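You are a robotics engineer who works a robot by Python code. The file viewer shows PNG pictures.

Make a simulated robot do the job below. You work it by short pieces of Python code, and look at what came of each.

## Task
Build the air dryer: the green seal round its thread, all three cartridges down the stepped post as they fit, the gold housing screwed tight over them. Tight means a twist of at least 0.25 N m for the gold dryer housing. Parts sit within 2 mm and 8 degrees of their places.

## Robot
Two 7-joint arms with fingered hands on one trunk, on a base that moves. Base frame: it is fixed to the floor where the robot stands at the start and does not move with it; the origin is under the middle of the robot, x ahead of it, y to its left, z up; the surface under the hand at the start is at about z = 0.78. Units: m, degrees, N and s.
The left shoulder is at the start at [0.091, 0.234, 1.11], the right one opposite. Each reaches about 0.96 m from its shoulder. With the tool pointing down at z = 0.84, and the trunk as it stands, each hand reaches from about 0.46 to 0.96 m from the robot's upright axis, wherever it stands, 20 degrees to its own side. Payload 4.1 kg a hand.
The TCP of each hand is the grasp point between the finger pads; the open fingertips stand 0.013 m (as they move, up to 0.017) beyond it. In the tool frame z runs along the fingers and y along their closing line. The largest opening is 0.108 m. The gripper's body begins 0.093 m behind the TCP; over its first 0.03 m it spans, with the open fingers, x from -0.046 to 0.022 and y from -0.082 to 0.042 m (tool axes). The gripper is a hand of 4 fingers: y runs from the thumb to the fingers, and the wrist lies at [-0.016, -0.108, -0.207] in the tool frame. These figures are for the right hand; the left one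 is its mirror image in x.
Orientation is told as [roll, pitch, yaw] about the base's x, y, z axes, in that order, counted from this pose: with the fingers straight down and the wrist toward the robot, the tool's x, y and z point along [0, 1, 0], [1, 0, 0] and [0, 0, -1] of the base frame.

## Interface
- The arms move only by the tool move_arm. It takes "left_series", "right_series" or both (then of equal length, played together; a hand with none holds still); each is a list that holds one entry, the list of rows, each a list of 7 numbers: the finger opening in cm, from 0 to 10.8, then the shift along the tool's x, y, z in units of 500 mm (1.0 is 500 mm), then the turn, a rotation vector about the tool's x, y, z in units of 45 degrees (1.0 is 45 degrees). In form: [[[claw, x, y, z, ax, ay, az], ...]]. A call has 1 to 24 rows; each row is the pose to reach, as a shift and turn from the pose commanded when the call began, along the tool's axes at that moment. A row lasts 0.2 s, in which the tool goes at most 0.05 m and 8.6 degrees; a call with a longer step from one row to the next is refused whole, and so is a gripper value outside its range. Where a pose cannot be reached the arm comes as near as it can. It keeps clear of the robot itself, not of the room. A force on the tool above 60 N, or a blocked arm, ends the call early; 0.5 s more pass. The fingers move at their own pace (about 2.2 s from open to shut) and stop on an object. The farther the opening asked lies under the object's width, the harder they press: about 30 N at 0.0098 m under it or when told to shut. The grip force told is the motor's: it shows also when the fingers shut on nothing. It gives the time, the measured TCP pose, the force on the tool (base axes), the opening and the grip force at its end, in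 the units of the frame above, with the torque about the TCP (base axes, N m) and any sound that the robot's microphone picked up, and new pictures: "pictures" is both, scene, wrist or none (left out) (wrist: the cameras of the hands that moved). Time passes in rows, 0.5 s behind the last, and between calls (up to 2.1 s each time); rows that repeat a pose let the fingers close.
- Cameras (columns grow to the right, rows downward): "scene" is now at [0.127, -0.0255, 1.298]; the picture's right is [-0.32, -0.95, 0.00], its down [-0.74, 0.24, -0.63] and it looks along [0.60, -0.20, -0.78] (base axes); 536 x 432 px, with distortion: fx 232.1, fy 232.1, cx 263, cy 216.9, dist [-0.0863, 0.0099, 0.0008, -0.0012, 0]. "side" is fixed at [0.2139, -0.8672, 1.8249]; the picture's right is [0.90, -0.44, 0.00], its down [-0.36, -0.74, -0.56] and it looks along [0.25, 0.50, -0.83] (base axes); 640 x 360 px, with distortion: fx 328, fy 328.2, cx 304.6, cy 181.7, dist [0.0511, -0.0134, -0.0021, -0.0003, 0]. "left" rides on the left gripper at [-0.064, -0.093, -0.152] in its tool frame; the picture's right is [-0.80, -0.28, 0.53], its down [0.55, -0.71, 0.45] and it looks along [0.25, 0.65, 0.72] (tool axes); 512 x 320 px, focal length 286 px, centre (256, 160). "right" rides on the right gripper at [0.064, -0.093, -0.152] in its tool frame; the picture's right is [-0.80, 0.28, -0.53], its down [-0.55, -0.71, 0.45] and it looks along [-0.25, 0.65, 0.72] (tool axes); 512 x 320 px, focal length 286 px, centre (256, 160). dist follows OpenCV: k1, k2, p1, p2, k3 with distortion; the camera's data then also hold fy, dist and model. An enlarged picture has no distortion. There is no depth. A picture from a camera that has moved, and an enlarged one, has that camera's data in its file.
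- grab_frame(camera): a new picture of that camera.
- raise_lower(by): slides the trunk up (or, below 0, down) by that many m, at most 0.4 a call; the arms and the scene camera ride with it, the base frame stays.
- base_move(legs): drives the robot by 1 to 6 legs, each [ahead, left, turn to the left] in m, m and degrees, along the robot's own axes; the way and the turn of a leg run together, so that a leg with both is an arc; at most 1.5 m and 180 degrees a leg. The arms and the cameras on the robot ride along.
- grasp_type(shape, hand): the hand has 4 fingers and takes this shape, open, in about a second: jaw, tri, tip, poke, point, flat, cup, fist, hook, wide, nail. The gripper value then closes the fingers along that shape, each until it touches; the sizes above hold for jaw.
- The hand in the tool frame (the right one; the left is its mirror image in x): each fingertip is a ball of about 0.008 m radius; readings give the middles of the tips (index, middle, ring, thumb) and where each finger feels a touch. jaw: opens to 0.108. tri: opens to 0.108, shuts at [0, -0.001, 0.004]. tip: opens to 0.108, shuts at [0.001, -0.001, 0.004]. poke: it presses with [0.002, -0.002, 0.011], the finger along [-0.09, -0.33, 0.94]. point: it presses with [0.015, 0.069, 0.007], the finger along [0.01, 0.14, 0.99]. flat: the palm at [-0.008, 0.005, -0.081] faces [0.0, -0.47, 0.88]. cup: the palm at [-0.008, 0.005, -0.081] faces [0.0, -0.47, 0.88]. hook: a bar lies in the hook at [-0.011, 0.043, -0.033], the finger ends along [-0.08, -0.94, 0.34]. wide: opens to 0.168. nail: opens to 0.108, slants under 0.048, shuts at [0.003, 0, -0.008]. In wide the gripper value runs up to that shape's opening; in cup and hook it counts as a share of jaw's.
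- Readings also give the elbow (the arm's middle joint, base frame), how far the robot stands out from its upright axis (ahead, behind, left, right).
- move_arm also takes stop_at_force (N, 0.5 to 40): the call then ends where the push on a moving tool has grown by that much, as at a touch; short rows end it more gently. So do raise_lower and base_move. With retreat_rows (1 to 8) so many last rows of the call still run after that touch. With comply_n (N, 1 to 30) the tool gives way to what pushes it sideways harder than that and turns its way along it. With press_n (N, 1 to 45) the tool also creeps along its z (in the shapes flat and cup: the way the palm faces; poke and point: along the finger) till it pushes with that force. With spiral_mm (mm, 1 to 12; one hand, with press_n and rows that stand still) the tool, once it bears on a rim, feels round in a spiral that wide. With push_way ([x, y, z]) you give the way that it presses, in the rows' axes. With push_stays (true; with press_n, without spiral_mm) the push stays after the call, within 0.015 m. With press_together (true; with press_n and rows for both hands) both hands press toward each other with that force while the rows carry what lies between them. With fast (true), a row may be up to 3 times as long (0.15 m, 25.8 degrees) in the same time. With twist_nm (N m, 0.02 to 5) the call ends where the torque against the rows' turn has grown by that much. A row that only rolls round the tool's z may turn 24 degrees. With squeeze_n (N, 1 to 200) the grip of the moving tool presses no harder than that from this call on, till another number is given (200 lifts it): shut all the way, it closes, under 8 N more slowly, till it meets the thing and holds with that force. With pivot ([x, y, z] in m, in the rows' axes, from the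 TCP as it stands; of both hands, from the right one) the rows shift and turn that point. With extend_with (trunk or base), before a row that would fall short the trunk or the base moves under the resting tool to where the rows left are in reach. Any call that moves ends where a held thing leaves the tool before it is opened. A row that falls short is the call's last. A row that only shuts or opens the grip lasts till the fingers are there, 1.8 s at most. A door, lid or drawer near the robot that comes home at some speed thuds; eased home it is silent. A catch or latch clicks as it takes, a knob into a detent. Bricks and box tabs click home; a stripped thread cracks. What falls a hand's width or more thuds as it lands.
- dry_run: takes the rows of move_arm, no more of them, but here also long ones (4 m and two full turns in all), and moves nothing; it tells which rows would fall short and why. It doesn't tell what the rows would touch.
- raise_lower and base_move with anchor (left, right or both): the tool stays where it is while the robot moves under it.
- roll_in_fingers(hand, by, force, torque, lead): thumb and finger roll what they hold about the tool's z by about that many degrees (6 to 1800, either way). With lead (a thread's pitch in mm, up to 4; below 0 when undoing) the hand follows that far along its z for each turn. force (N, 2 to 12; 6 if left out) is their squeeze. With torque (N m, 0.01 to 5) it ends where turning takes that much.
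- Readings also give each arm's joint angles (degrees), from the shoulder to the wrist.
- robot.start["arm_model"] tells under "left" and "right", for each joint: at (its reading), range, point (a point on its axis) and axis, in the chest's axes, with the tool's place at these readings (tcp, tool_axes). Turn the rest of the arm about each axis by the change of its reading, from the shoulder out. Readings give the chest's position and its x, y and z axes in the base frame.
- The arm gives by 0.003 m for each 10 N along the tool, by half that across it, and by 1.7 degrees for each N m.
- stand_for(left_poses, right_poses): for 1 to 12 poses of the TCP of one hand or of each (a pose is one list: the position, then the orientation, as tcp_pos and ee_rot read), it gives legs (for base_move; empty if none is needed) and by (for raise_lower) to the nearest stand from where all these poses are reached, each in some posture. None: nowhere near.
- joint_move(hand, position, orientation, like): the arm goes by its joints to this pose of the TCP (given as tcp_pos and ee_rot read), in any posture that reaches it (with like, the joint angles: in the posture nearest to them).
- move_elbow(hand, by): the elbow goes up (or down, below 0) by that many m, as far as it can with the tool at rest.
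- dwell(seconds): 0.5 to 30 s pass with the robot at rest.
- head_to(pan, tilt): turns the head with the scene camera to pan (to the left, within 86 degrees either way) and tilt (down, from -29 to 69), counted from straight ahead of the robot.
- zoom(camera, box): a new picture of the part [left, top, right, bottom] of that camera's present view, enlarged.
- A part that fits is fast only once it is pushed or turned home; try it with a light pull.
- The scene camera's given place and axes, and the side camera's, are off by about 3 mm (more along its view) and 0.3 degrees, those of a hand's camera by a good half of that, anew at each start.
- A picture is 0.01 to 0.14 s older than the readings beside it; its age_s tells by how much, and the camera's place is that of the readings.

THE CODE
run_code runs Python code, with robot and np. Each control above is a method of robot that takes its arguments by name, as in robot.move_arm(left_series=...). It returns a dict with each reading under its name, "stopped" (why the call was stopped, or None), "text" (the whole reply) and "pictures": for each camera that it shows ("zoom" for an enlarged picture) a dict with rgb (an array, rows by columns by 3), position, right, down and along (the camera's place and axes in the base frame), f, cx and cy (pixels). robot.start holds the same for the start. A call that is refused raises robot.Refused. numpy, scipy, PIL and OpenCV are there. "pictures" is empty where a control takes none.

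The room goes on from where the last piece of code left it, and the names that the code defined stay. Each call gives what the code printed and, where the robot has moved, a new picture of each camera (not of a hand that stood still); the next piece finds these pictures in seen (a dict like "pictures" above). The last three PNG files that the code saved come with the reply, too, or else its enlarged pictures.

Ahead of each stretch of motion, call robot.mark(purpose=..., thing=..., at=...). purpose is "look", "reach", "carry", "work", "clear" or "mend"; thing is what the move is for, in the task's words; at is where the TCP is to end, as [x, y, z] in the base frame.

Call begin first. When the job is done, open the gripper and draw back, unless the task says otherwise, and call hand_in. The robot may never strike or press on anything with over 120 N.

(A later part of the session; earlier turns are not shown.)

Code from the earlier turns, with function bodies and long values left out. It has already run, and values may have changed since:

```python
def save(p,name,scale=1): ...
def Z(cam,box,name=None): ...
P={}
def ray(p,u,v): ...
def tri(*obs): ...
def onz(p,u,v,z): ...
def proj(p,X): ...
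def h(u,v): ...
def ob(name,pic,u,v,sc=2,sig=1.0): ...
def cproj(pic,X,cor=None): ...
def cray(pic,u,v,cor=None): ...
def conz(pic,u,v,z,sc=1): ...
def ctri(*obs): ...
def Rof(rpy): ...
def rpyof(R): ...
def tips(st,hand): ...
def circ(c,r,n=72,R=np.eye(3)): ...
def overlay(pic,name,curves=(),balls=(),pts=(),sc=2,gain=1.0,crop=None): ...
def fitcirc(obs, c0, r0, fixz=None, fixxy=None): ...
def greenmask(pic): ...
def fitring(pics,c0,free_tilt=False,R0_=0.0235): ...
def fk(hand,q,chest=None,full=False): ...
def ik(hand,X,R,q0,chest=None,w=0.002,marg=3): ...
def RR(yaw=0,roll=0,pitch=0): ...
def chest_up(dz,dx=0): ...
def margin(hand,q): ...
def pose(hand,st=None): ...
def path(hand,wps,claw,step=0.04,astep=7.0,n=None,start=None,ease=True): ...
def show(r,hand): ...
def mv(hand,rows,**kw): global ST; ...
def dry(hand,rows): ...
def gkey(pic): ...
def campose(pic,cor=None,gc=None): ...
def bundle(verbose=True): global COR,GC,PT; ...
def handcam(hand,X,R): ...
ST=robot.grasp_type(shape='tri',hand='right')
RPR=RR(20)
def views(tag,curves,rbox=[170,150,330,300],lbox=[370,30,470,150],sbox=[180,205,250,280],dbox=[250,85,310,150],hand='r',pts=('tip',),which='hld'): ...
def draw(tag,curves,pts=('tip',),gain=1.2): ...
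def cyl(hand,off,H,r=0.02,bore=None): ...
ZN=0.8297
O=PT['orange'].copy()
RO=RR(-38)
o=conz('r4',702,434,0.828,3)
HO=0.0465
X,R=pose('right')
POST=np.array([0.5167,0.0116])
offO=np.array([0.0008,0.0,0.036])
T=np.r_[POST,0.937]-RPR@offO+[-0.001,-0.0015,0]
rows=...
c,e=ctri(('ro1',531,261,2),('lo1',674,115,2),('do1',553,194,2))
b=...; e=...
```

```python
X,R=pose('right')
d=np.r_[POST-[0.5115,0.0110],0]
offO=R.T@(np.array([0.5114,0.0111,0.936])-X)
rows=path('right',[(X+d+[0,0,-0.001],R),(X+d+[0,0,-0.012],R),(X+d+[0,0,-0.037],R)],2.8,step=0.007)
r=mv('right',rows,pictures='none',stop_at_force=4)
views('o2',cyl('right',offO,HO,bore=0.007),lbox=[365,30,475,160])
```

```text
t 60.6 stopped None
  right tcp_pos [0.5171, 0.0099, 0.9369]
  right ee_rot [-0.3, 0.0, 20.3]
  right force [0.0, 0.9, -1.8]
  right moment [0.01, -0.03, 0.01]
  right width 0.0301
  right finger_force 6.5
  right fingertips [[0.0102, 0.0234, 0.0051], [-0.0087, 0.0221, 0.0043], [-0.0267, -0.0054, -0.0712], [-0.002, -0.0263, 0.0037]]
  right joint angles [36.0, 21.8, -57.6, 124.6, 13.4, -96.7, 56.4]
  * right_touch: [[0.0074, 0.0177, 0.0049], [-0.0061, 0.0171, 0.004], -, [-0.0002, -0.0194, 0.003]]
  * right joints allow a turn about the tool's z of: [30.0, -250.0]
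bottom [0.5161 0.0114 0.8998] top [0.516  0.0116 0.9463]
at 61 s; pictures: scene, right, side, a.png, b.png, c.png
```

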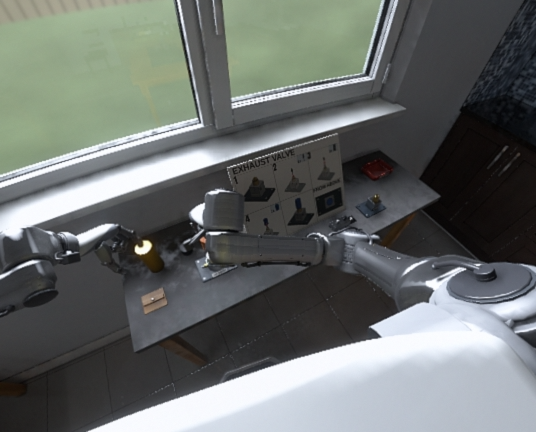

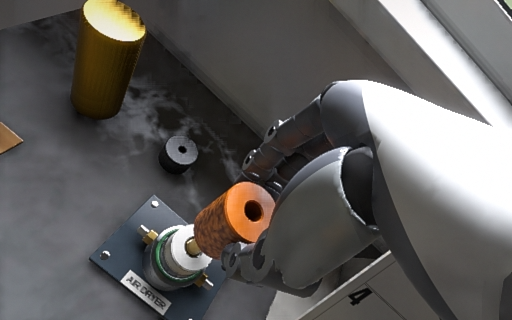

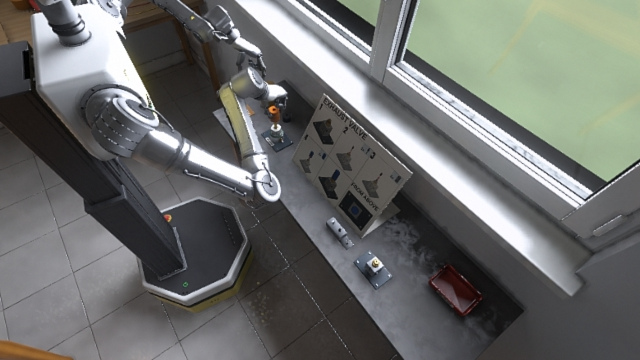

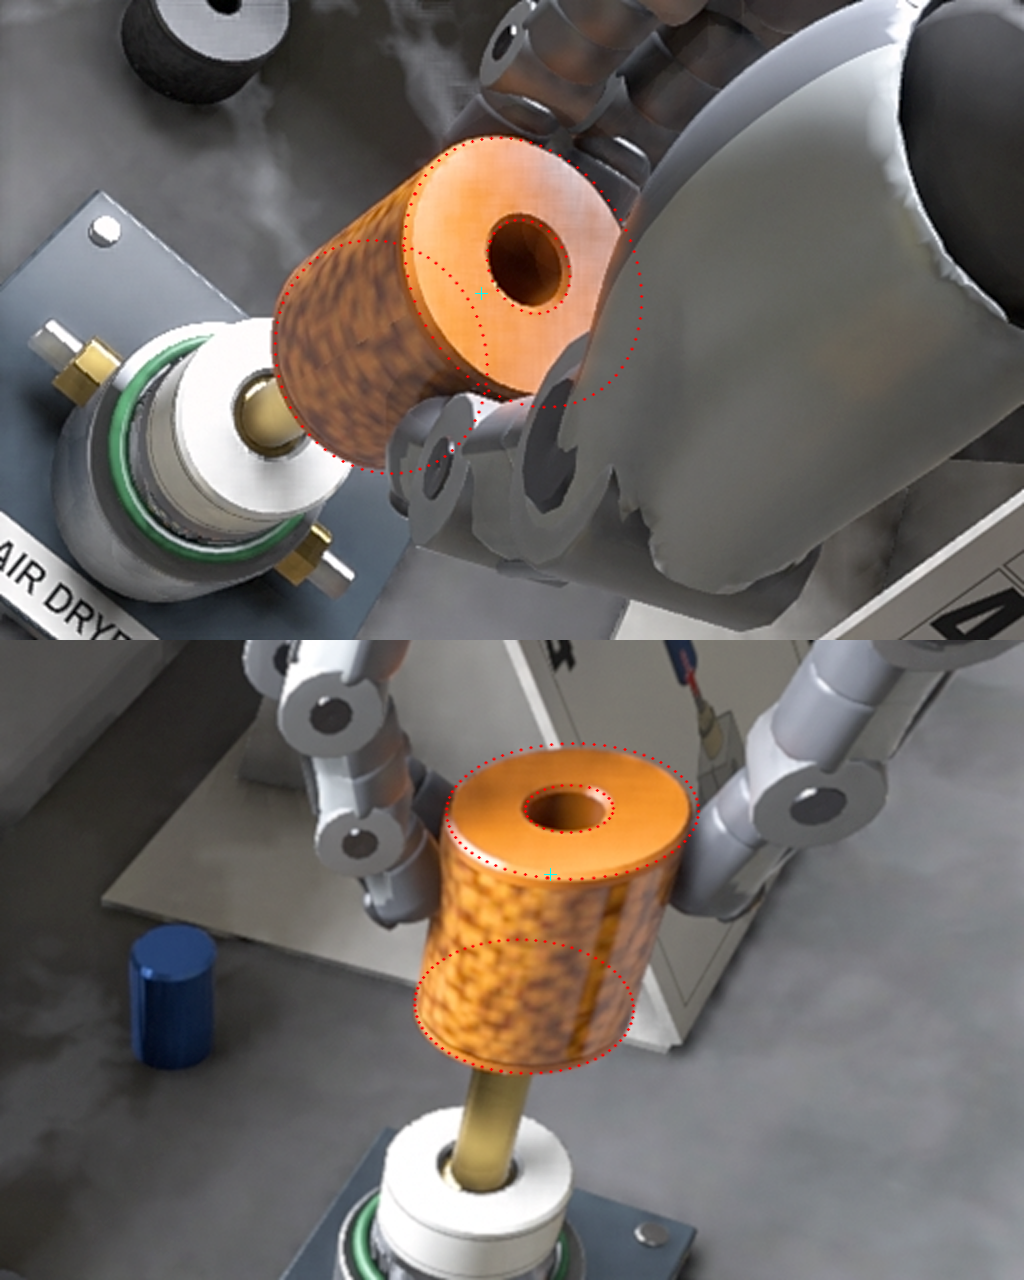

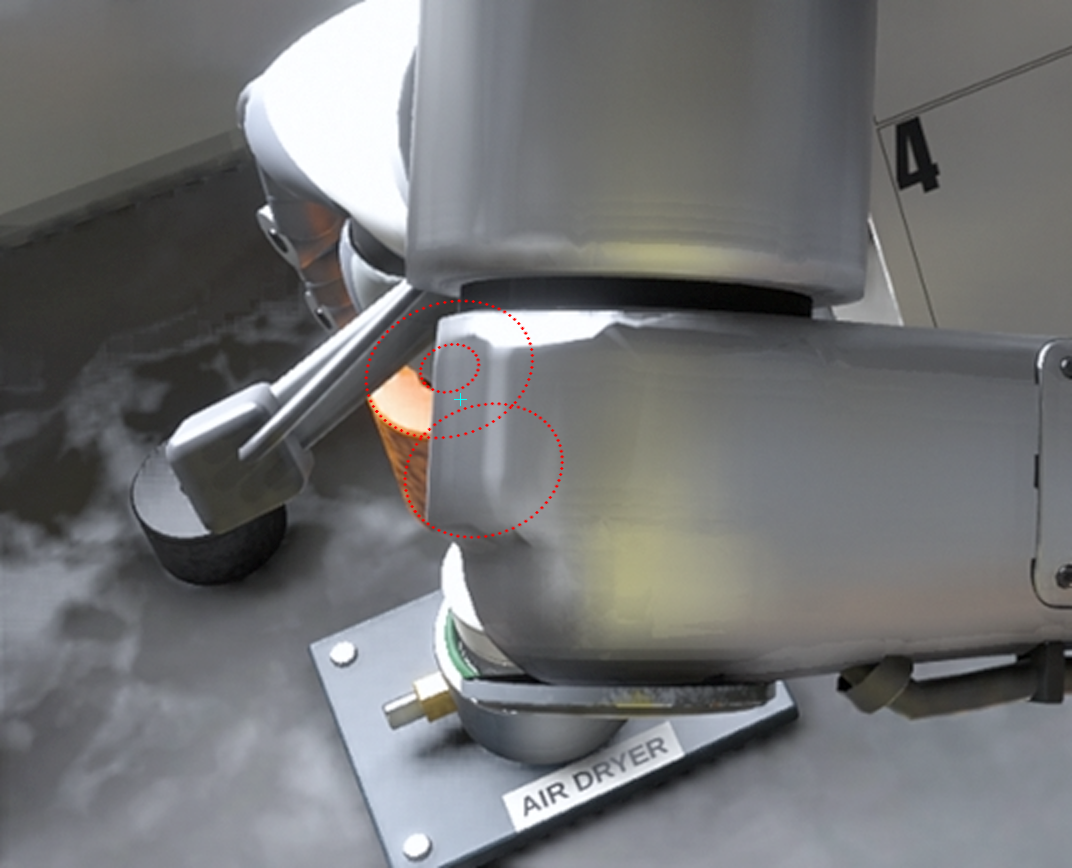

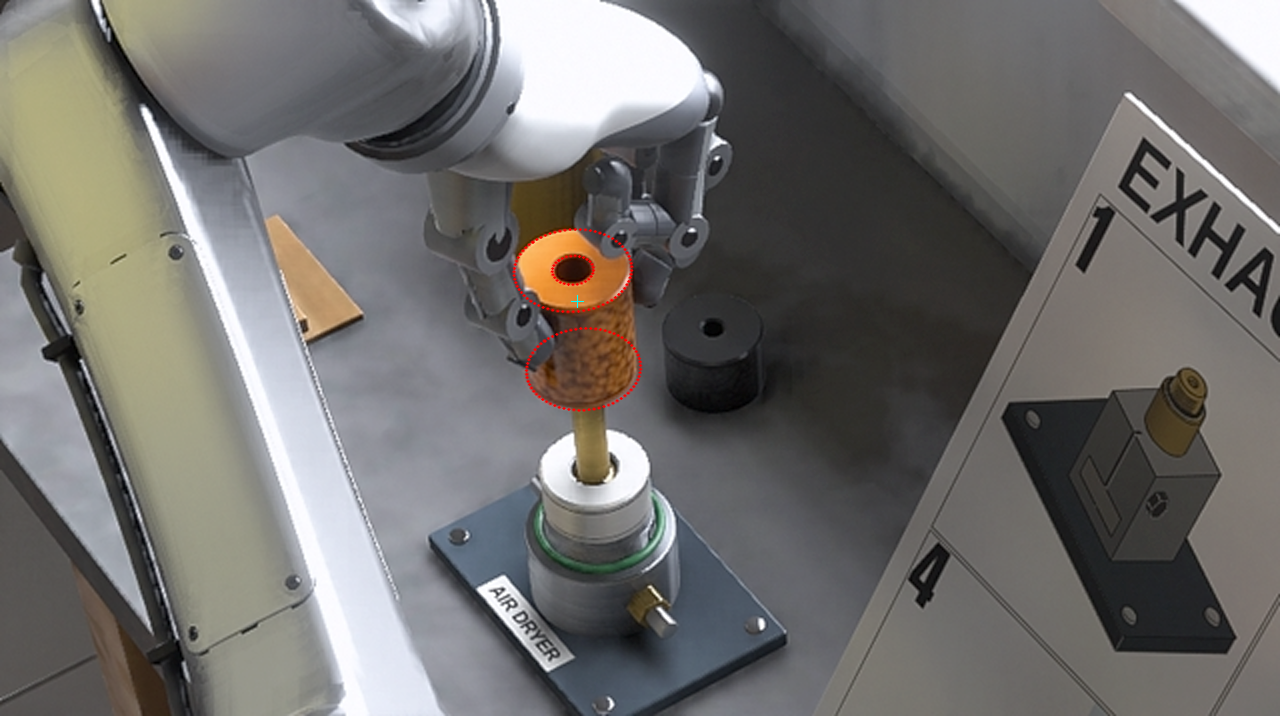

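```python
X,R=pose('right')
rows=path('right',[(X+[0.0005,0.0001,-0.003],R),(X+[0.0005,0.0001,-0.056],R)],2.4,step=0.005,ease=False)
r=mv('right',rows,pictures='none',stop_at_force=6)
views('o3',cyl('right',offO,HO,bore=0.007),lbox=[355,60,465,190])
```

```text
t 63.6 stopped stopped in row 12 (right hand): the force on the tool changed by as much as was asked; the commanded pose now lies on the row's line, as far along as the tool got
  right tcp_pos [0.5187, 0.0098, 0.8886]
  right ee_rot [-0.2, -0.1, 20.3]
  right force [0.0, -0.1, 1.0]
  right moment [0.06, 0.0, -0.03]
  right width 0.029
  right finger_force 13.7
  right fingertips [[0.0084, 0.0221, 0.0049], [-0.0098, 0.0213, 0.0036], [-0.0267, -0.0054, -0.0712], [-0.002, -0.0263, 0.0037]]
  right joint angles [32.6, 22.5, -60.7, 119.7, 9.3, -89.3, 56.4]
  * right_touch: [[0.0073, 0.0173, 0.0053], [-0.0068, 0.0163, 0.004], -, [0.0, -0.0196, 0.003]]
  * right joints allow a turn about the tool's z of: [50.0, -250.0]
  * stopped in row 12 (right hand): the force on the tool changed by as much as was asked; the commanded pose now lies on the row's line, as far along as the tool got
bottom [0.5177 0.0114 0.8515] top [0.5176 0.0115 0.898 ]
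at 64 s; pictures: scene, right, side, a.png, b.png, c.png
```

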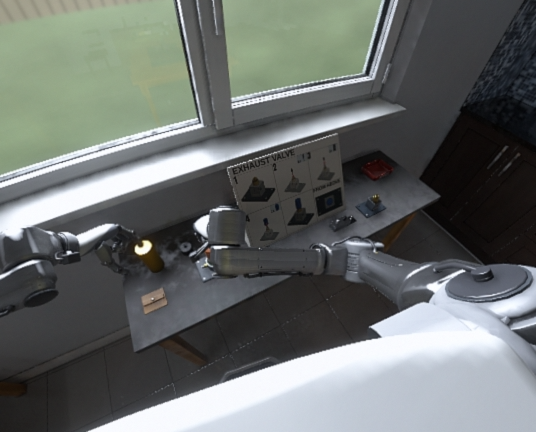

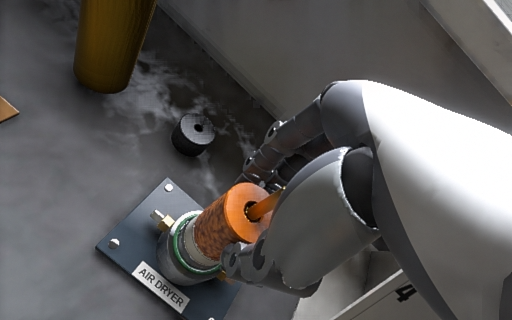

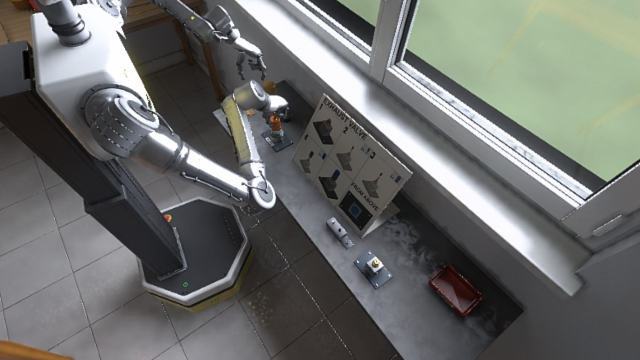

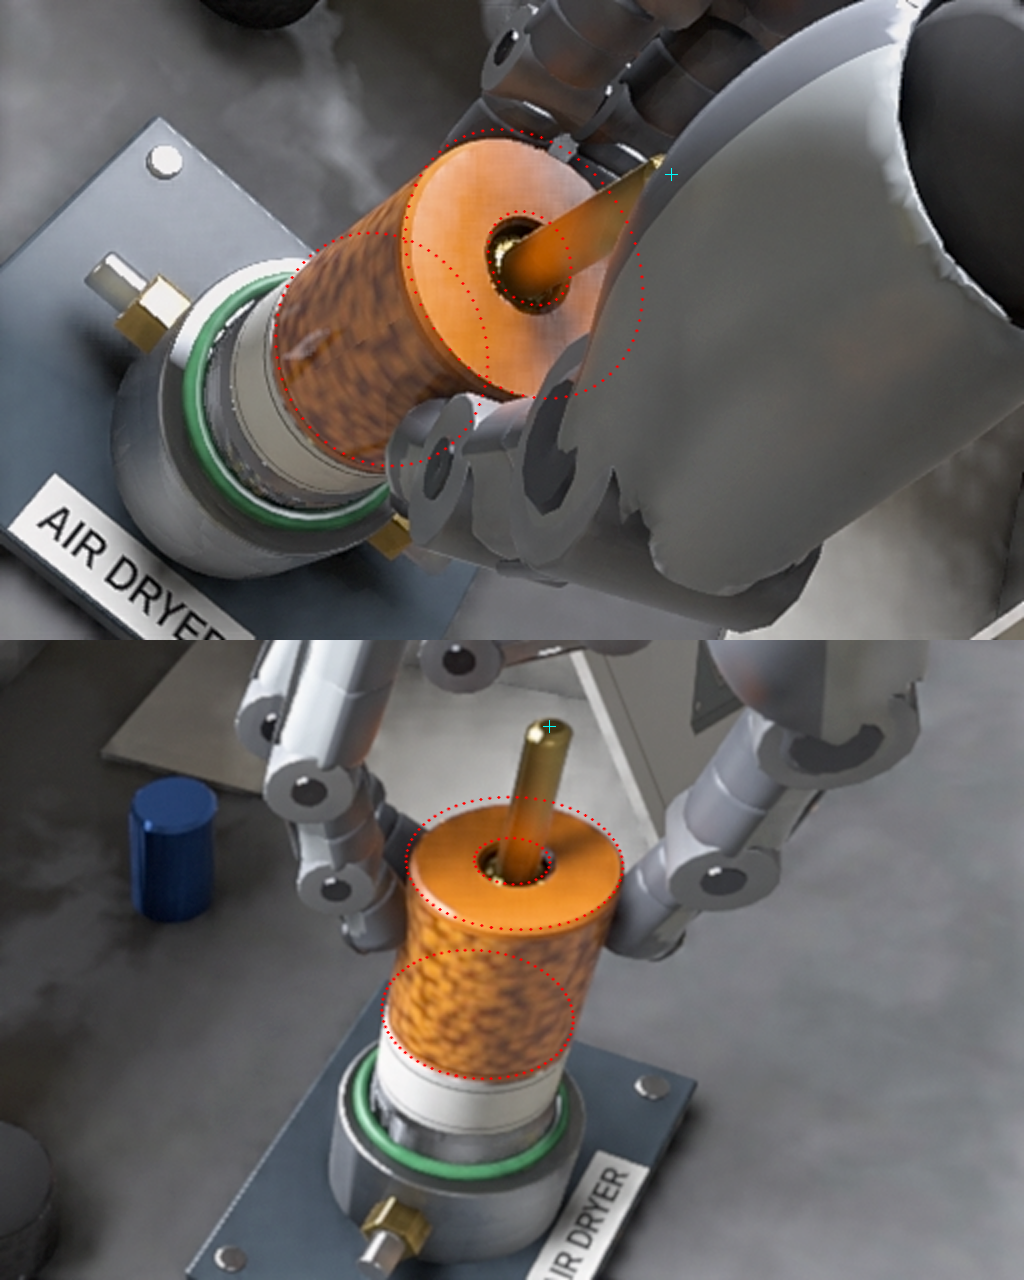

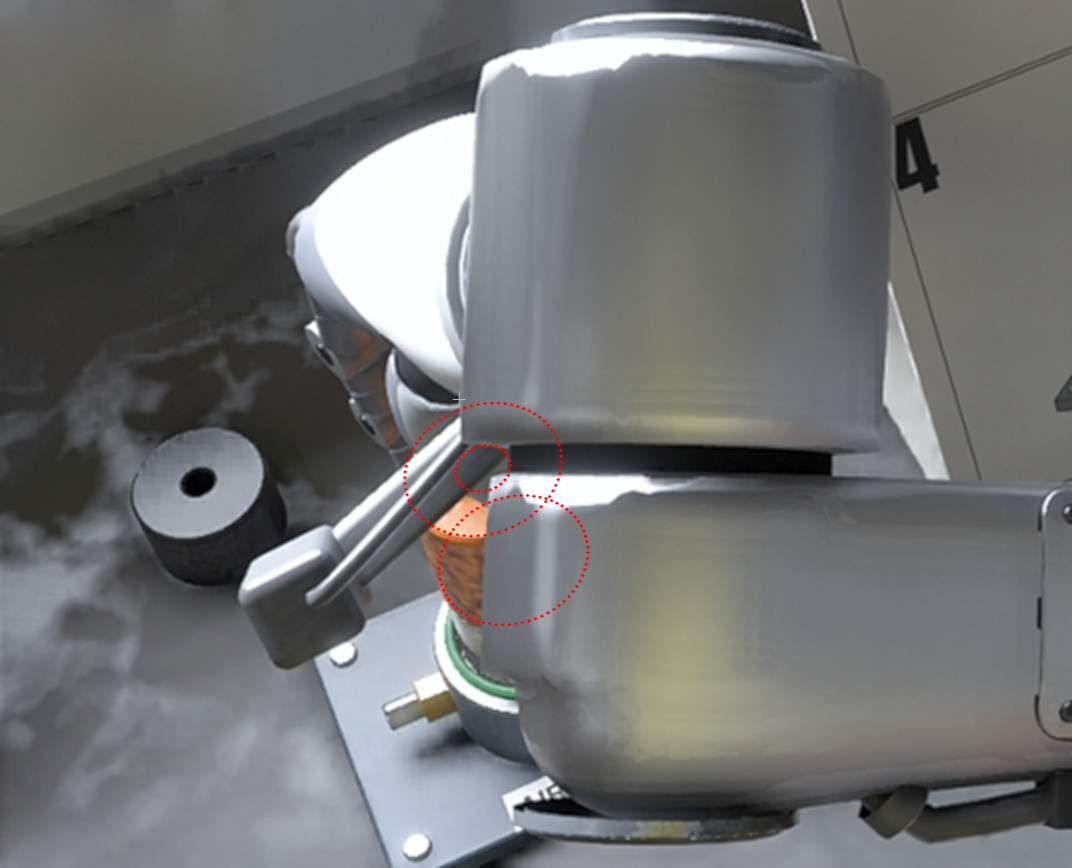

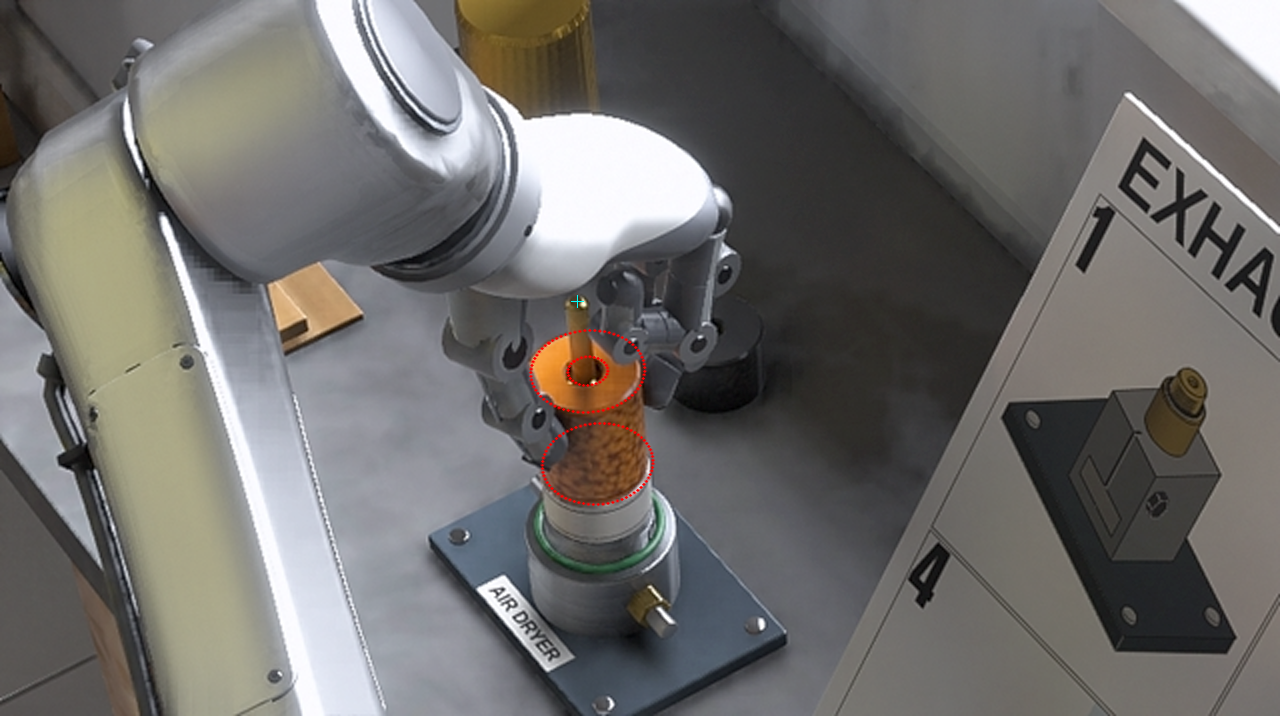

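```python
sidec=np.array([0.2139,-0.8672,1.8249]);qR=ST['right_joint angles']
ch=(np.array(ST['chest position']),np.array(ST['chest axes']).T)
def segdist(p,a,b):
    t=np.clip((p-a)@(b-a)/((b-a)@(b-a)),0,1);return np.linalg.norm(p-a-t*(b-a))
for X_,R_ in [([0.52,-0.23,0.96],RR(25,20)),([0.51,-0.25,0.90],RR(25,30)),([0.51,-0.25,0.92],RR(25,30)),([0.51,-0.24,0.92],RR(20,35)),([0.52,-0.27,0.92],RR(28,30))]:
    c=handcam('right',np.array(X_),R_);q,e,a=ik('right',np.array(X_),R_,qR,ch)
    _,_,pts,_=fk('right',q,ch,True)
    print(c['position'].round(3),proj(c,[[*POST,.82],[*POST,.93],[*POST,1.0]]).round().tolist(),q,e,[round(min(segdist(p,sidec,np.r_[POST,z]) for p in [pts[5],pts[6],c['position'],pts[3],(pts[3]+pts[5])/2]),3) for z in (.82,.94)])
```

```text
[ 0.432 -0.262  1.125] [[87.0, 138.0], [61.0, 62.0], [34.0, -17.0]] [ 13.2  49.6 -16.4 129.4  59.8 -71.9  29. ] 0.0 [np.float64(0.01), np.float64(0.064)]
[ 0.434 -0.308  1.064] [[95.0, 119.0], [53.0, 30.0], [11.0, -61.0]] [  5.8  42.   -8.4 120.2  68.5 -70.7  15.2] 0.0 [np.float64(0.08), np.float64(0.14)]
[ 0.434 -0.308  1.084] [[101.0, 131.0], [63.0, 50.0], [25.0, -31.0]] [  6.6  41.8  -6.5 122.   69.1 -73.5  16.9] 0.0 [np.float64(0.068), np.float64(0.126)]
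[ 0.434 -0.304  1.081] [[101.0, 156.0], [55.0, 80.0], [9.0, 5.0]] [  4.9  39.8  -5.6 122.5  68.3 -71.3  21.8] 0.0 [np.float64(0.067), np.float64(0.125)]
[ 0.448 -0.332  1.084] [[96.0, 122.0], [58.0, 41.0], [21.0, -38.0]] [  8.4  40.   -2.5 117.5  72.9 -78.4  10. ] 0.0 [np.float64(0.089), np.float64(0.143)]
at 64 s; pictures: none, as the robot has not moved
```

```python
PARKR=np.array([0.51,-0.25,0.918])
robot.mark(purpose='clear',thing='orange cartridge',at=list(PARKR))
X,R=pose('right')
rows=[[6.2,0,0,0,0,0,0]]+path('right',[(X+[0.001,-0.002,0.03],R),(X+[0.003,-0.03,0.06],RR(20,4)),([0.517,-0.12,0.95],RR(20,17)),(PARKR,RR(20,35))],6.2,step=0.04)
dry('right',rows)
r=mv('right',rows,pictures='none')
views('o4',[circ([*POST,ZN],.02),circ([*POST,ZN+.019],.02),circ([*POST,ZN+.019+.047],.02)],lbox=[355,60,465,190],rbox=[20,50,180,200])
```

```text
11 rows: every row is in reach
right fingertips at the last pose, as now bent (base frame): [[0.527, -0.232, 0.917], [0.531, -0.248, 0.907], [0.526, -0.31, 0.958], [0.485, -0.258, 0.912]]
t 68.2 stopped None
  right tcp_pos [0.5091, -0.2495, 0.916]
  right ee_rot [35.2, -0.1, 20.1]
  right force [0.0, -0.4, 0.5]
  right moment [0.01, -0.02, 0.03]
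  right width 0.062
  right finger_force 0.1
  right fingertips [[0.009, 0.0375, 0.0055], [-0.01, 0.0377, 0.005], [-0.027, -0.0074, -0.0603], [-0.0039, -0.039, 0.0029]]
  right joint angles [6.0, 54.9, -16.7, 122.7, 73.4, -54.7, 25.9]
  * right joints allow a turn about the tool's z of: [140.0, -200.0]
at 68 s; pictures: scene, right, side, a.png, b.png, c.png
```

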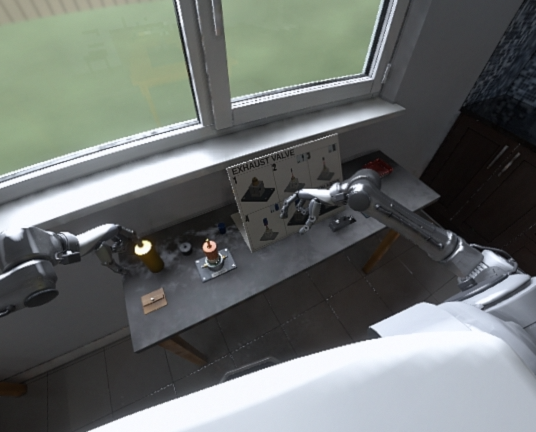

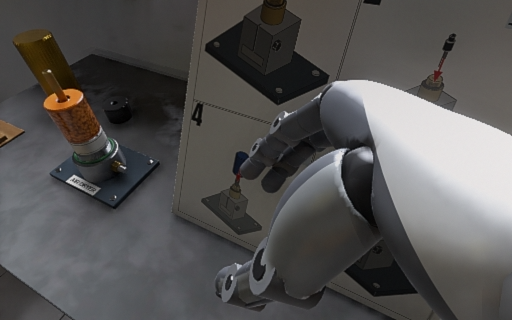

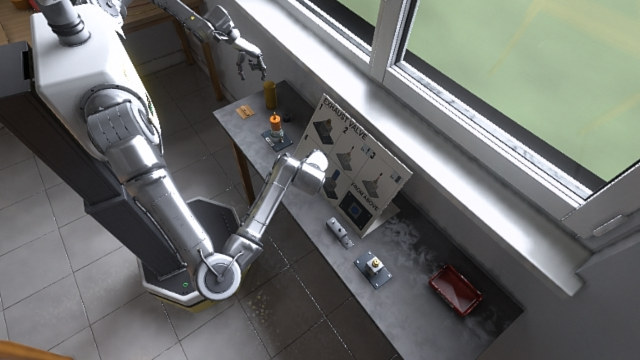

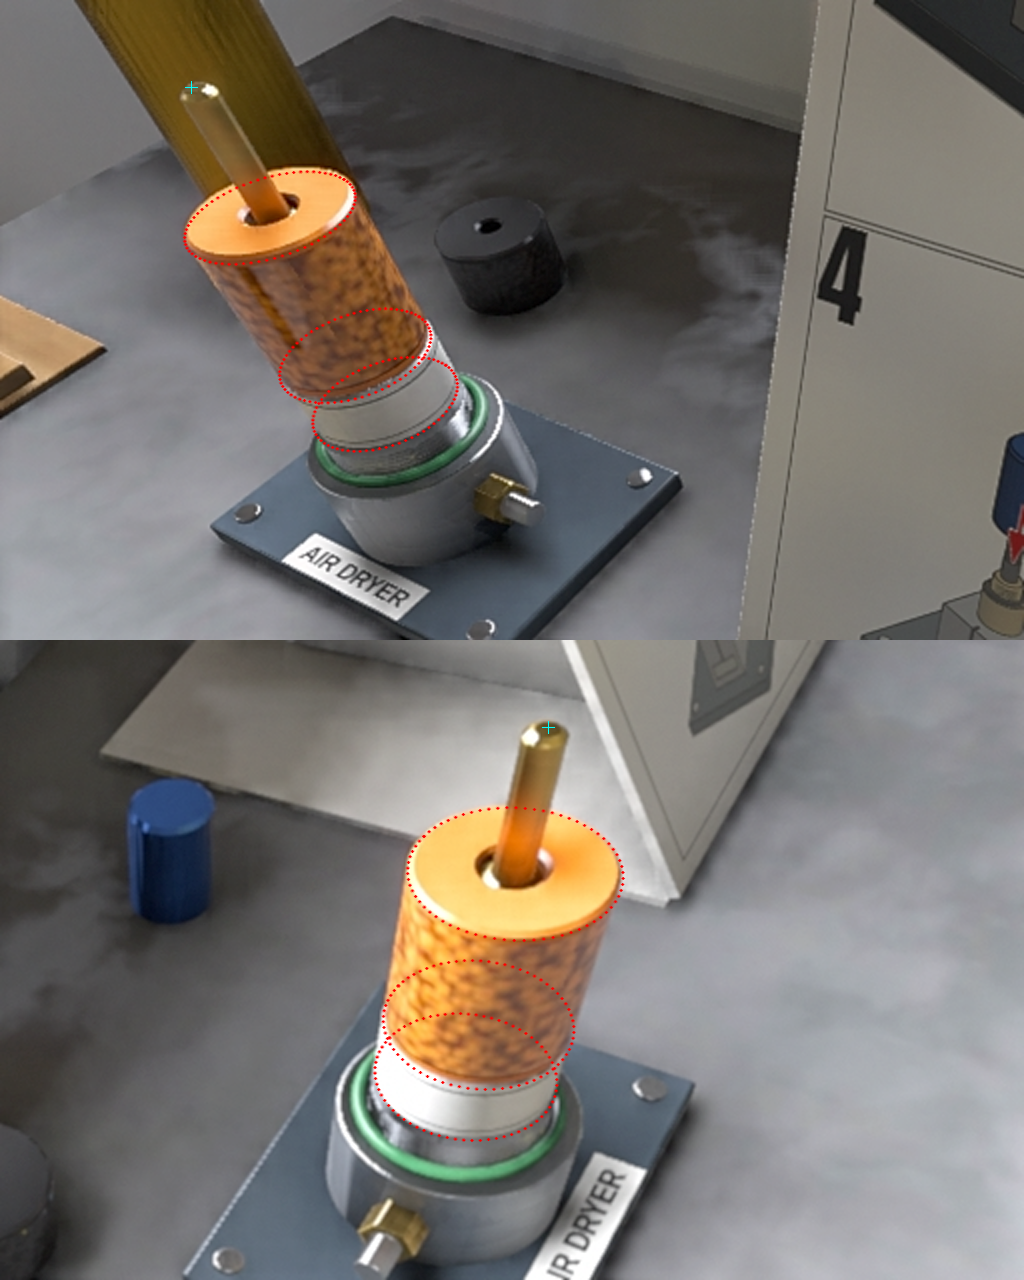

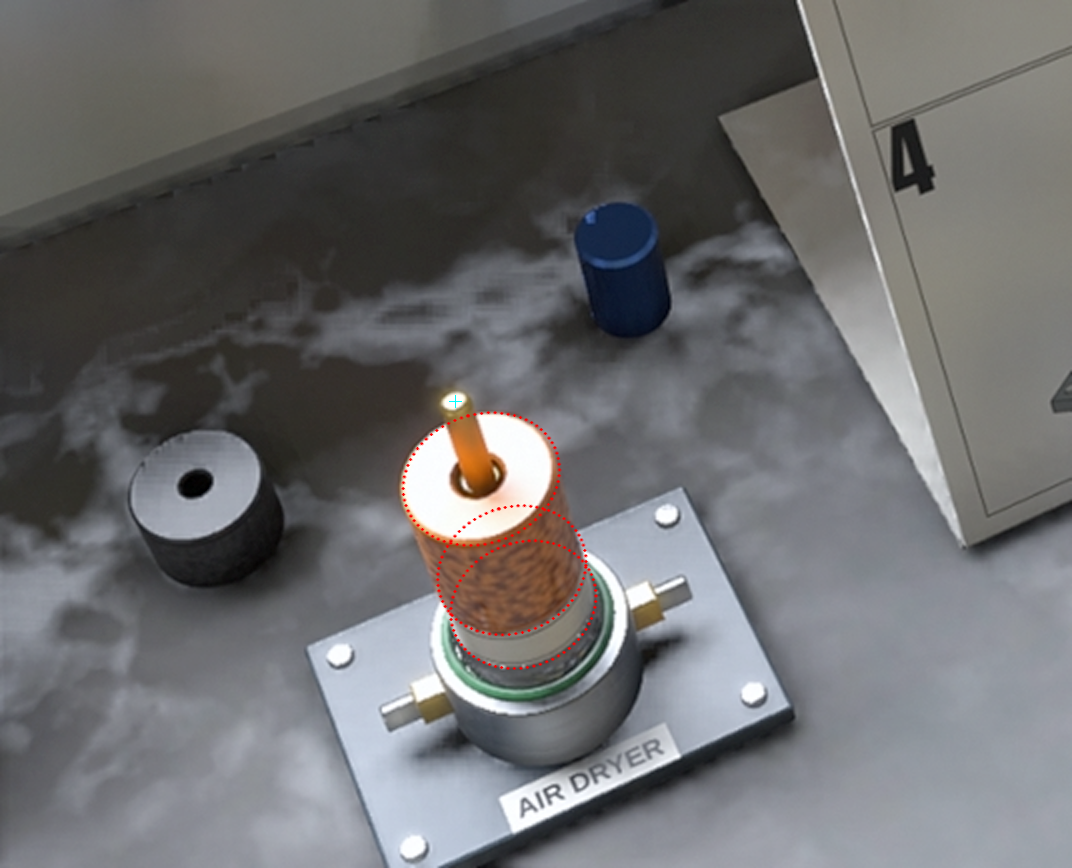

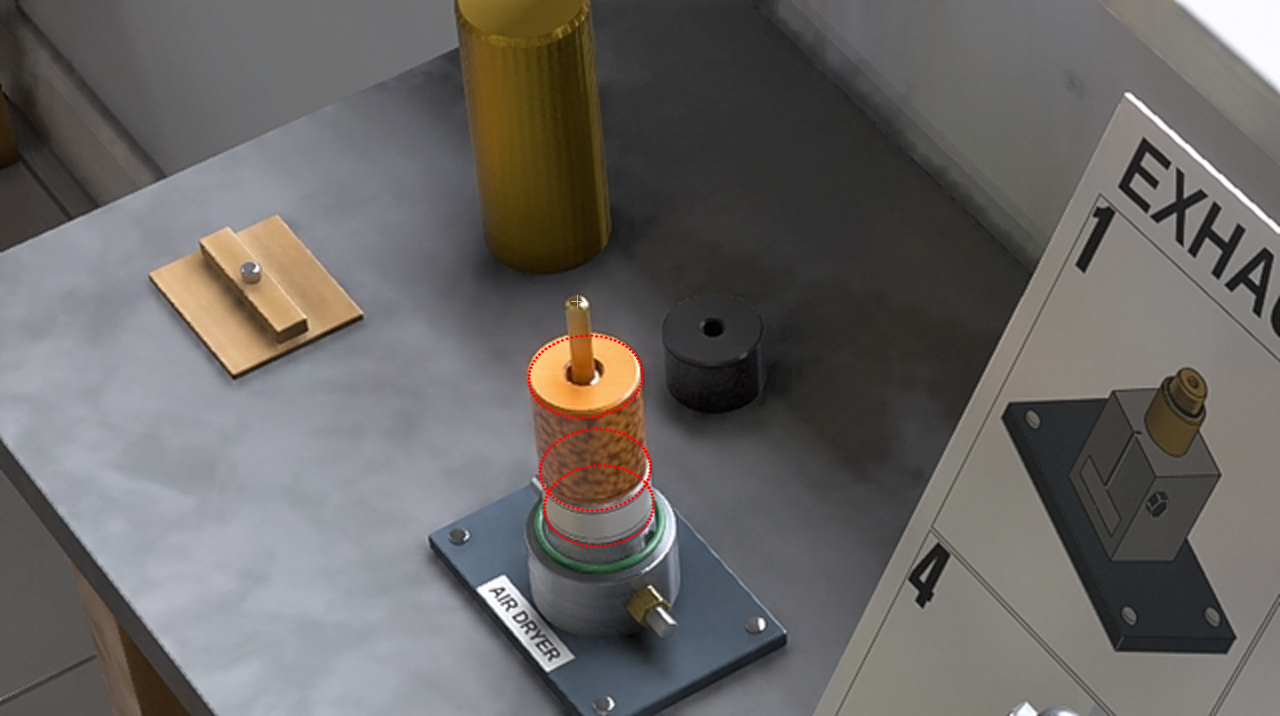

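```python
for n,o in {'tip':('ro4',197,88),'black':('ro4',488,226),'b_nl':('ro4',248,512),'b_fr':('ro4',639,477)}.items(): ob(n,*o)
bundle(['tip','black','gold'])
B=PT['black'].copy();RB=RR(-15)
robot.mark(purpose='reach',thing='black cartridge',at=[0.600,0.098,0.801])
ST=robot.grasp_type(shape='tri',hand='left');print(ST['left_fingertips'],ST['left_width'])
rows=path('left',[([0.565,0.125,0.935],RR(-17,-5)),([0.597,0.099,0.875],RB),([B[0]+0.001,B[1],0.832],RB)],(min(10.8,ST['left_width']*100),6.2),step=0.035)
dry('left',rows)
r=mv('left',rows,pictures='none')
P['l10']=Z('left',[182,150,362,315]);P['d9']=Z('side',[250,70,320,140])
for k,n in [('l10','a.png'),('d9','b.png')]: overlay(k,n,[circ(B-[0,0,.001],.02),circ([B[0],B[1],.781],.02)],balls=[(t,0.008) for t in tips(ST,'left')[[0,1,3]]],pts=[PT[k] for k in ['black']],sc=3 if k[0]=='l' else 2,gain=1.5)
```

```text
[[-0.1   0.46 -4.98 -0.03  0.02 -0.07]
 [ 0.59  1.52  3.59  0.1   0.   -0.01]
 [-0.43 -0.85 -1.82 -0.12  0.15 -0.21]
 [ 0.86  0.6   1.53 -0.07  0.09 -0.13]]
l [0.359 0.214 0.962] [ 0.11 -0.03 -0.04  0.    0.   -0.02]
l [0.36  0.213 0.99 ] [-0.59 -0.59  0.36  0.06 -0.05 -0.02]
l [0.422 0.242 1.117] [-0.05  0.08  0.05 -0.   -0.01  0.  ]
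l [0.422 0.242 1.117] [ 0.03  0.02 -0.31  0.    0.03  0.01]
l [0.426 0.026 1.119] [ 0.1   0.8  -0.02 -0.06 -0.03  0.03]
l [0.454 0.069 1.262] [ 0.27 -0.44 -0.16 -0.04  0.1  -0.06]
r [0.403 0.037 1.123] [ 0.07 -0.19  0.13  0.03  0.01  0.  ]
r [0.409 0.043 1.109] [ 0.46  0.16  0.25 -0.02  0.05 -0.03]
r [ 0.421 -0.026  1.106] [-0.06  0.18 -0.02 -0.03  0.01 -0.01]
r [ 0.434 -0.315  1.077] [-0.27  0.06 -0.18 -0.01 -0.03 -0.01]
r [ 0.442 -0.386  1.248] [-0.2   0.01 -0.11 -0.01 -0.03  0.02]
r [ 0.622 -0.556  0.981] [ 0.18 -0.09  0.04  0.01  0.01 -0.  ]
s [ 0.127 -0.026  1.298] [ 0.06 -0.06 -0.17 -0.01  0.   -0.02]
s [ 0.127 -0.026  1.476] [-0.07  0.1   0.05  0.   -0.    0.02]
tip [0.5166 0.0117 0.9315] [0.8 0.7 0.9] [('s_post6', [-0.4, -0.2]), ('l_post6', [-0.3, -0.8]), ('d_ring6', [-0.2, 0.4]), ('s2_post', [0.0, 0.3]), ('l5', [0.7, 0.4]), ('l9', [0.1, -0.1]), ('d7', [-0.3, 0.3]), ('rw4', [-0.3, -0.1]), ('ro4', [-0.4, -0.1])]
black [0.6004 0.0978 0.8073] [0.9 0.7 1. ] [('s_post6', [-0.7, -0.5]), ('d_ring6', [0.1, -0.0]), ('l_gold6', [0.6, 0.4]), ('s2_post', [0.3, -0.0]), ('l2_far', [-0.3, -0.6]), ('l9', [-0.5, 0.1]), ('rw1', [-0.4, 0.9]), ('d7', [0.4, 0.0]), ('ro1', [-0.2, 0.0]), ('ro4', [0.1, 0.2])]
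gold [0.5734 0.2053 0.8976] [1.1 1.  1.4] [('s_gold', [-0.2, -0.3]), ('d_gold6', [-0.2, 0.2]), ('l_gold6', [-0.5, -0.2]), ('s2_ring', [0.1, 0.0])]
[[-0.0086, 0.0605, 0.004], [0.0091, 0.056, 0.0032], [0.0264, -0.0075, -0.0605], [0.0071, -0.061, 0.0021]] 0.1027
9 rows: every row is in reach
left fingertips at the last pose, as now bent (base frame): [[0.659, 0.074, 0.828], [0.659, 0.093, 0.828], [0.602, 0.127, 0.892], [0.545, 0.121, 0.83]]
t 72.1 stopped None
  left tcp_pos [0.6025, 0.099, 0.833]
  left ee_rot [0.0, 0.1, -14.9]
  left force [0.5, 0.4, -0.6]
  left moment [0.03, -0.03, -0.01]
  left width 0.062
  left finger_force 0.0
  left fingertips [[-0.0088, 0.0386, 0.0047], [0.0091, 0.0384, 0.0038], [0.0272, -0.0078, -0.0593], [0.0045, -0.0391, 0.0031]]
  left joint angles [42.2, 41.5, -71.7, 109.3, 17.5, -65.7, 69.8]
  * left joints allow a turn about the tool's z of: [60.0, -70.0]
at 72 s; pictures: scene, left, side, a.png, b.png
```

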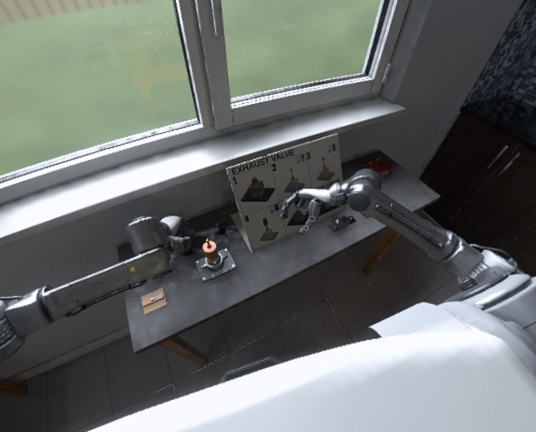

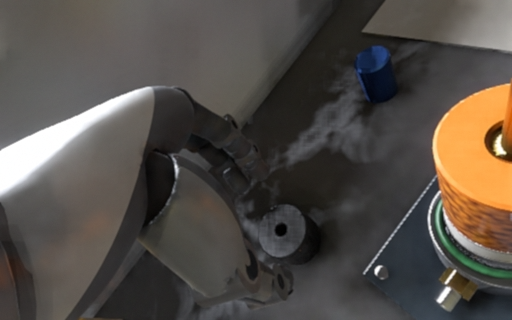

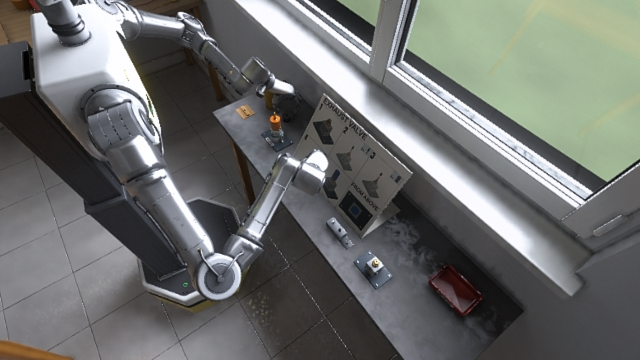

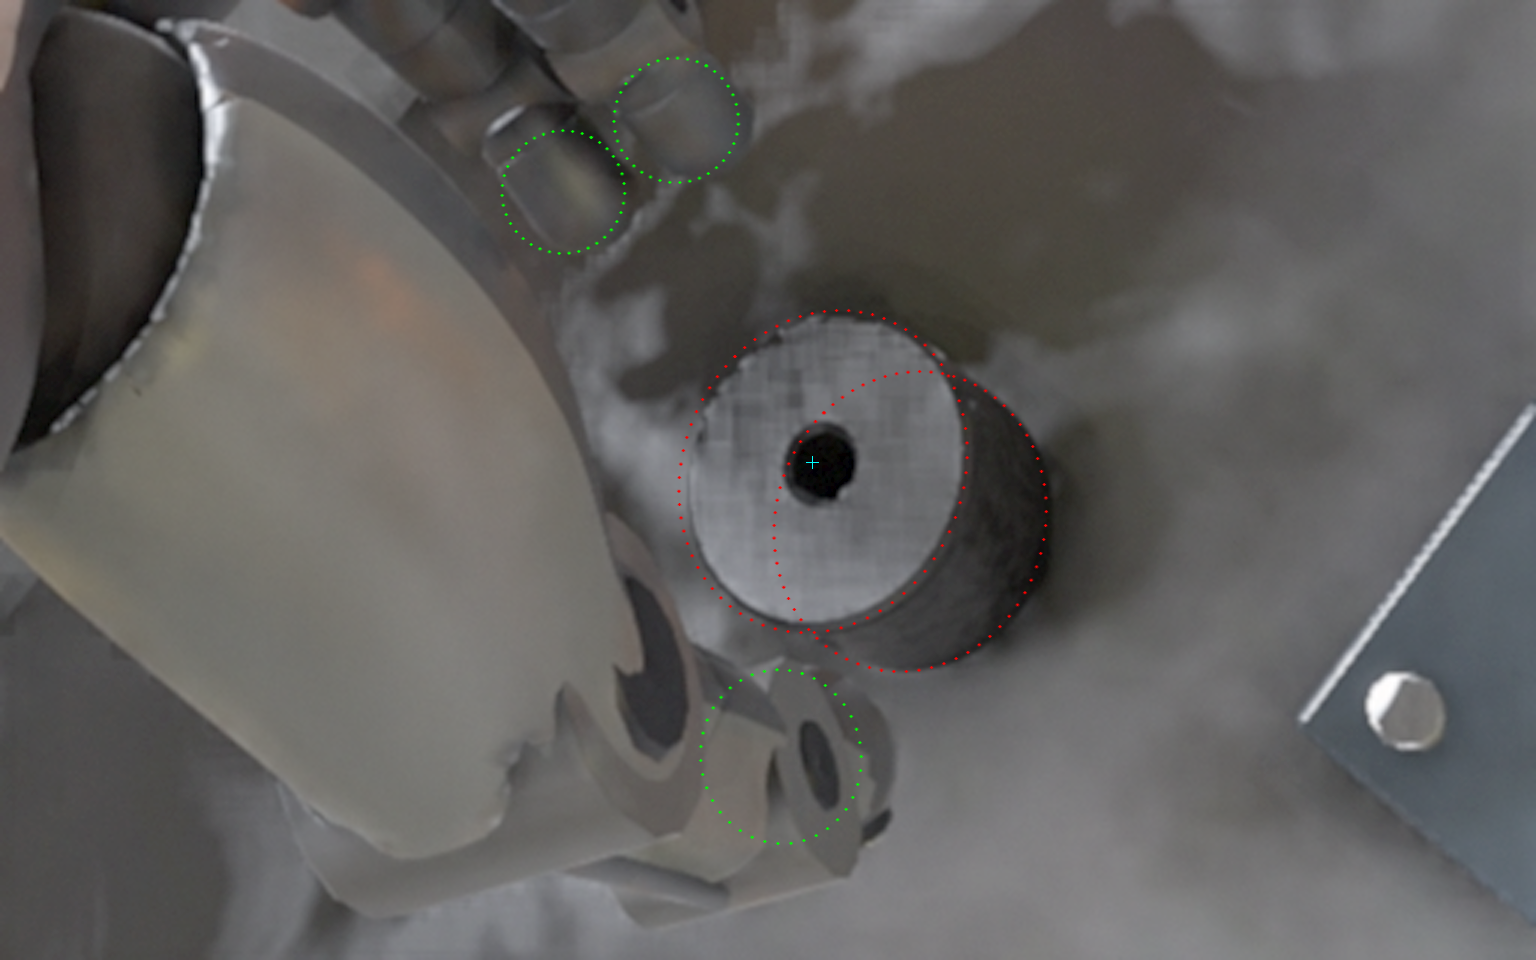

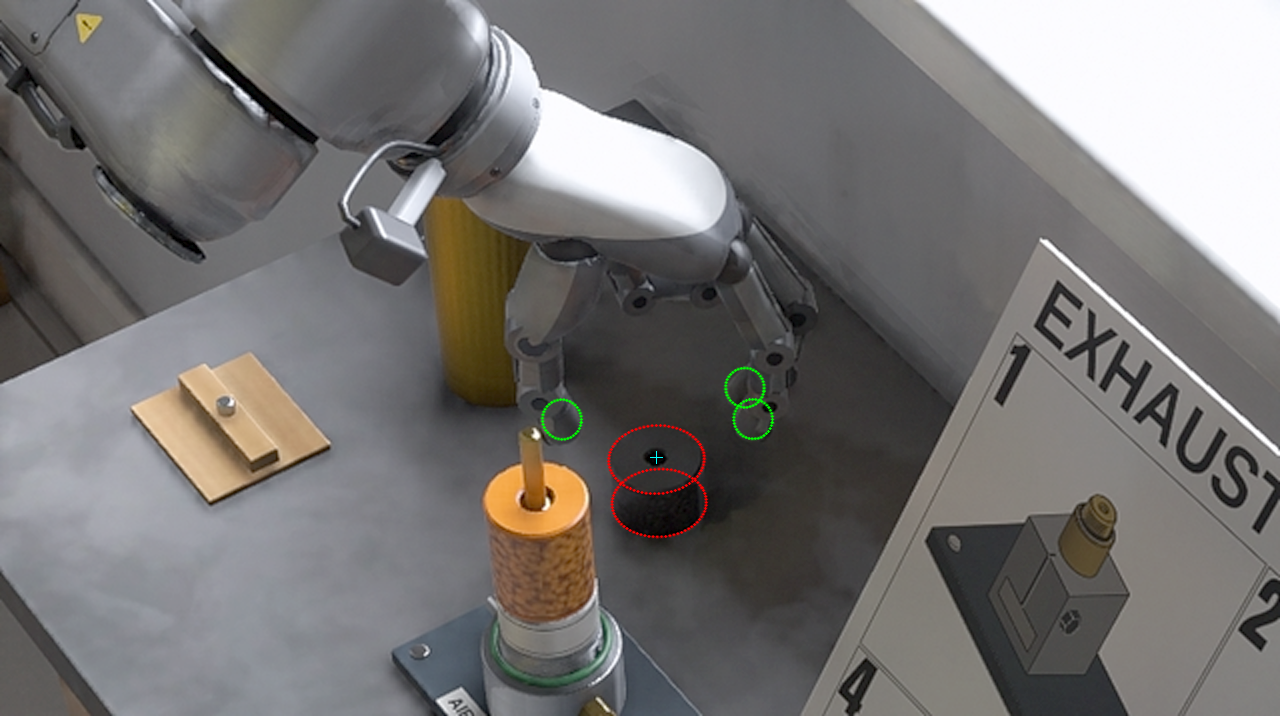

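```python
T=np.array([0.6010,0.0972,0.801])
rows=path('left',[(T,RB)],(6.2,5.8),step=0.014)
r=mv('left',rows,pictures='none')
r=mv('left',[[2.5,0,0,0,0,0,0]]*2,squeeze_n=12,pictures='none')
X,R=pose('left');offB=np.array([0.0,-0.001,X[2]-0.7805]);HB=0.027
P['l11']=Z('left',[182,150,342,300])
overlay('l11','a.png',cyl('left',offB,HB,bore=.005),sc=3,gain=1.5)
```

```text
t 73.4 stopped None
  left tcp_pos [0.6018, 0.0971, 0.7998]
  left ee_rot [0.0, 0.1, -14.9]
  left force [-0.4, -0.4, -1.3]
  left moment [-0.02, -0.02, 0.01]
  left width 0.058
  left finger_force 0.0
  left fingertips [[-0.0086, 0.0371, 0.0036], [0.0086, 0.037, 0.0042], [0.0273, -0.0068, -0.0605], [0.0037, -0.038, 0.003]]
  left joint angles [40.0, 39.4, -72.4, 105.0, 14.7, -62.5, 69.6]
  * left joints allow a turn about the tool's z of: [50.0, -80.0]
t 75.1 stopped None
  left tcp_pos [0.6018, 0.0971, 0.8001]
  left ee_rot [0.0, 0.1, -14.9]
  left force [0.5, 0.0, 2.2]
  left moment [0.0, 0.01, -0.01]
  left width 0.0334
  left finger_force 10.7
  left fingertips [[-0.0086, 0.0247, 0.0042], [0.01, 0.0245, 0.0029], [0.0268, -0.0075, -0.0665], [0.0022, -0.0258, 0.0035]]
  left joint angles [40.0, 39.4, -72.4, 105.0, 14.7, -62.6, 69.6]
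  * left_mean force: [-0.07, 0.09, 0.22]
  * left_touch: [[-0.0072, 0.018, 0.0038], [0.008, 0.0182, 0.0037], -, [0.0008, -0.0206, 0.0031]]
  * right_mean force: [0.21, -0.15, 0.05]
  * left joints allow a turn about the tool's z of: [50.0, -80.0]
bottom [0.6008 0.0974 0.7805] top [0.6008 0.0974 0.8075]
at 75 s; pictures: scene, left, side, a.png
```

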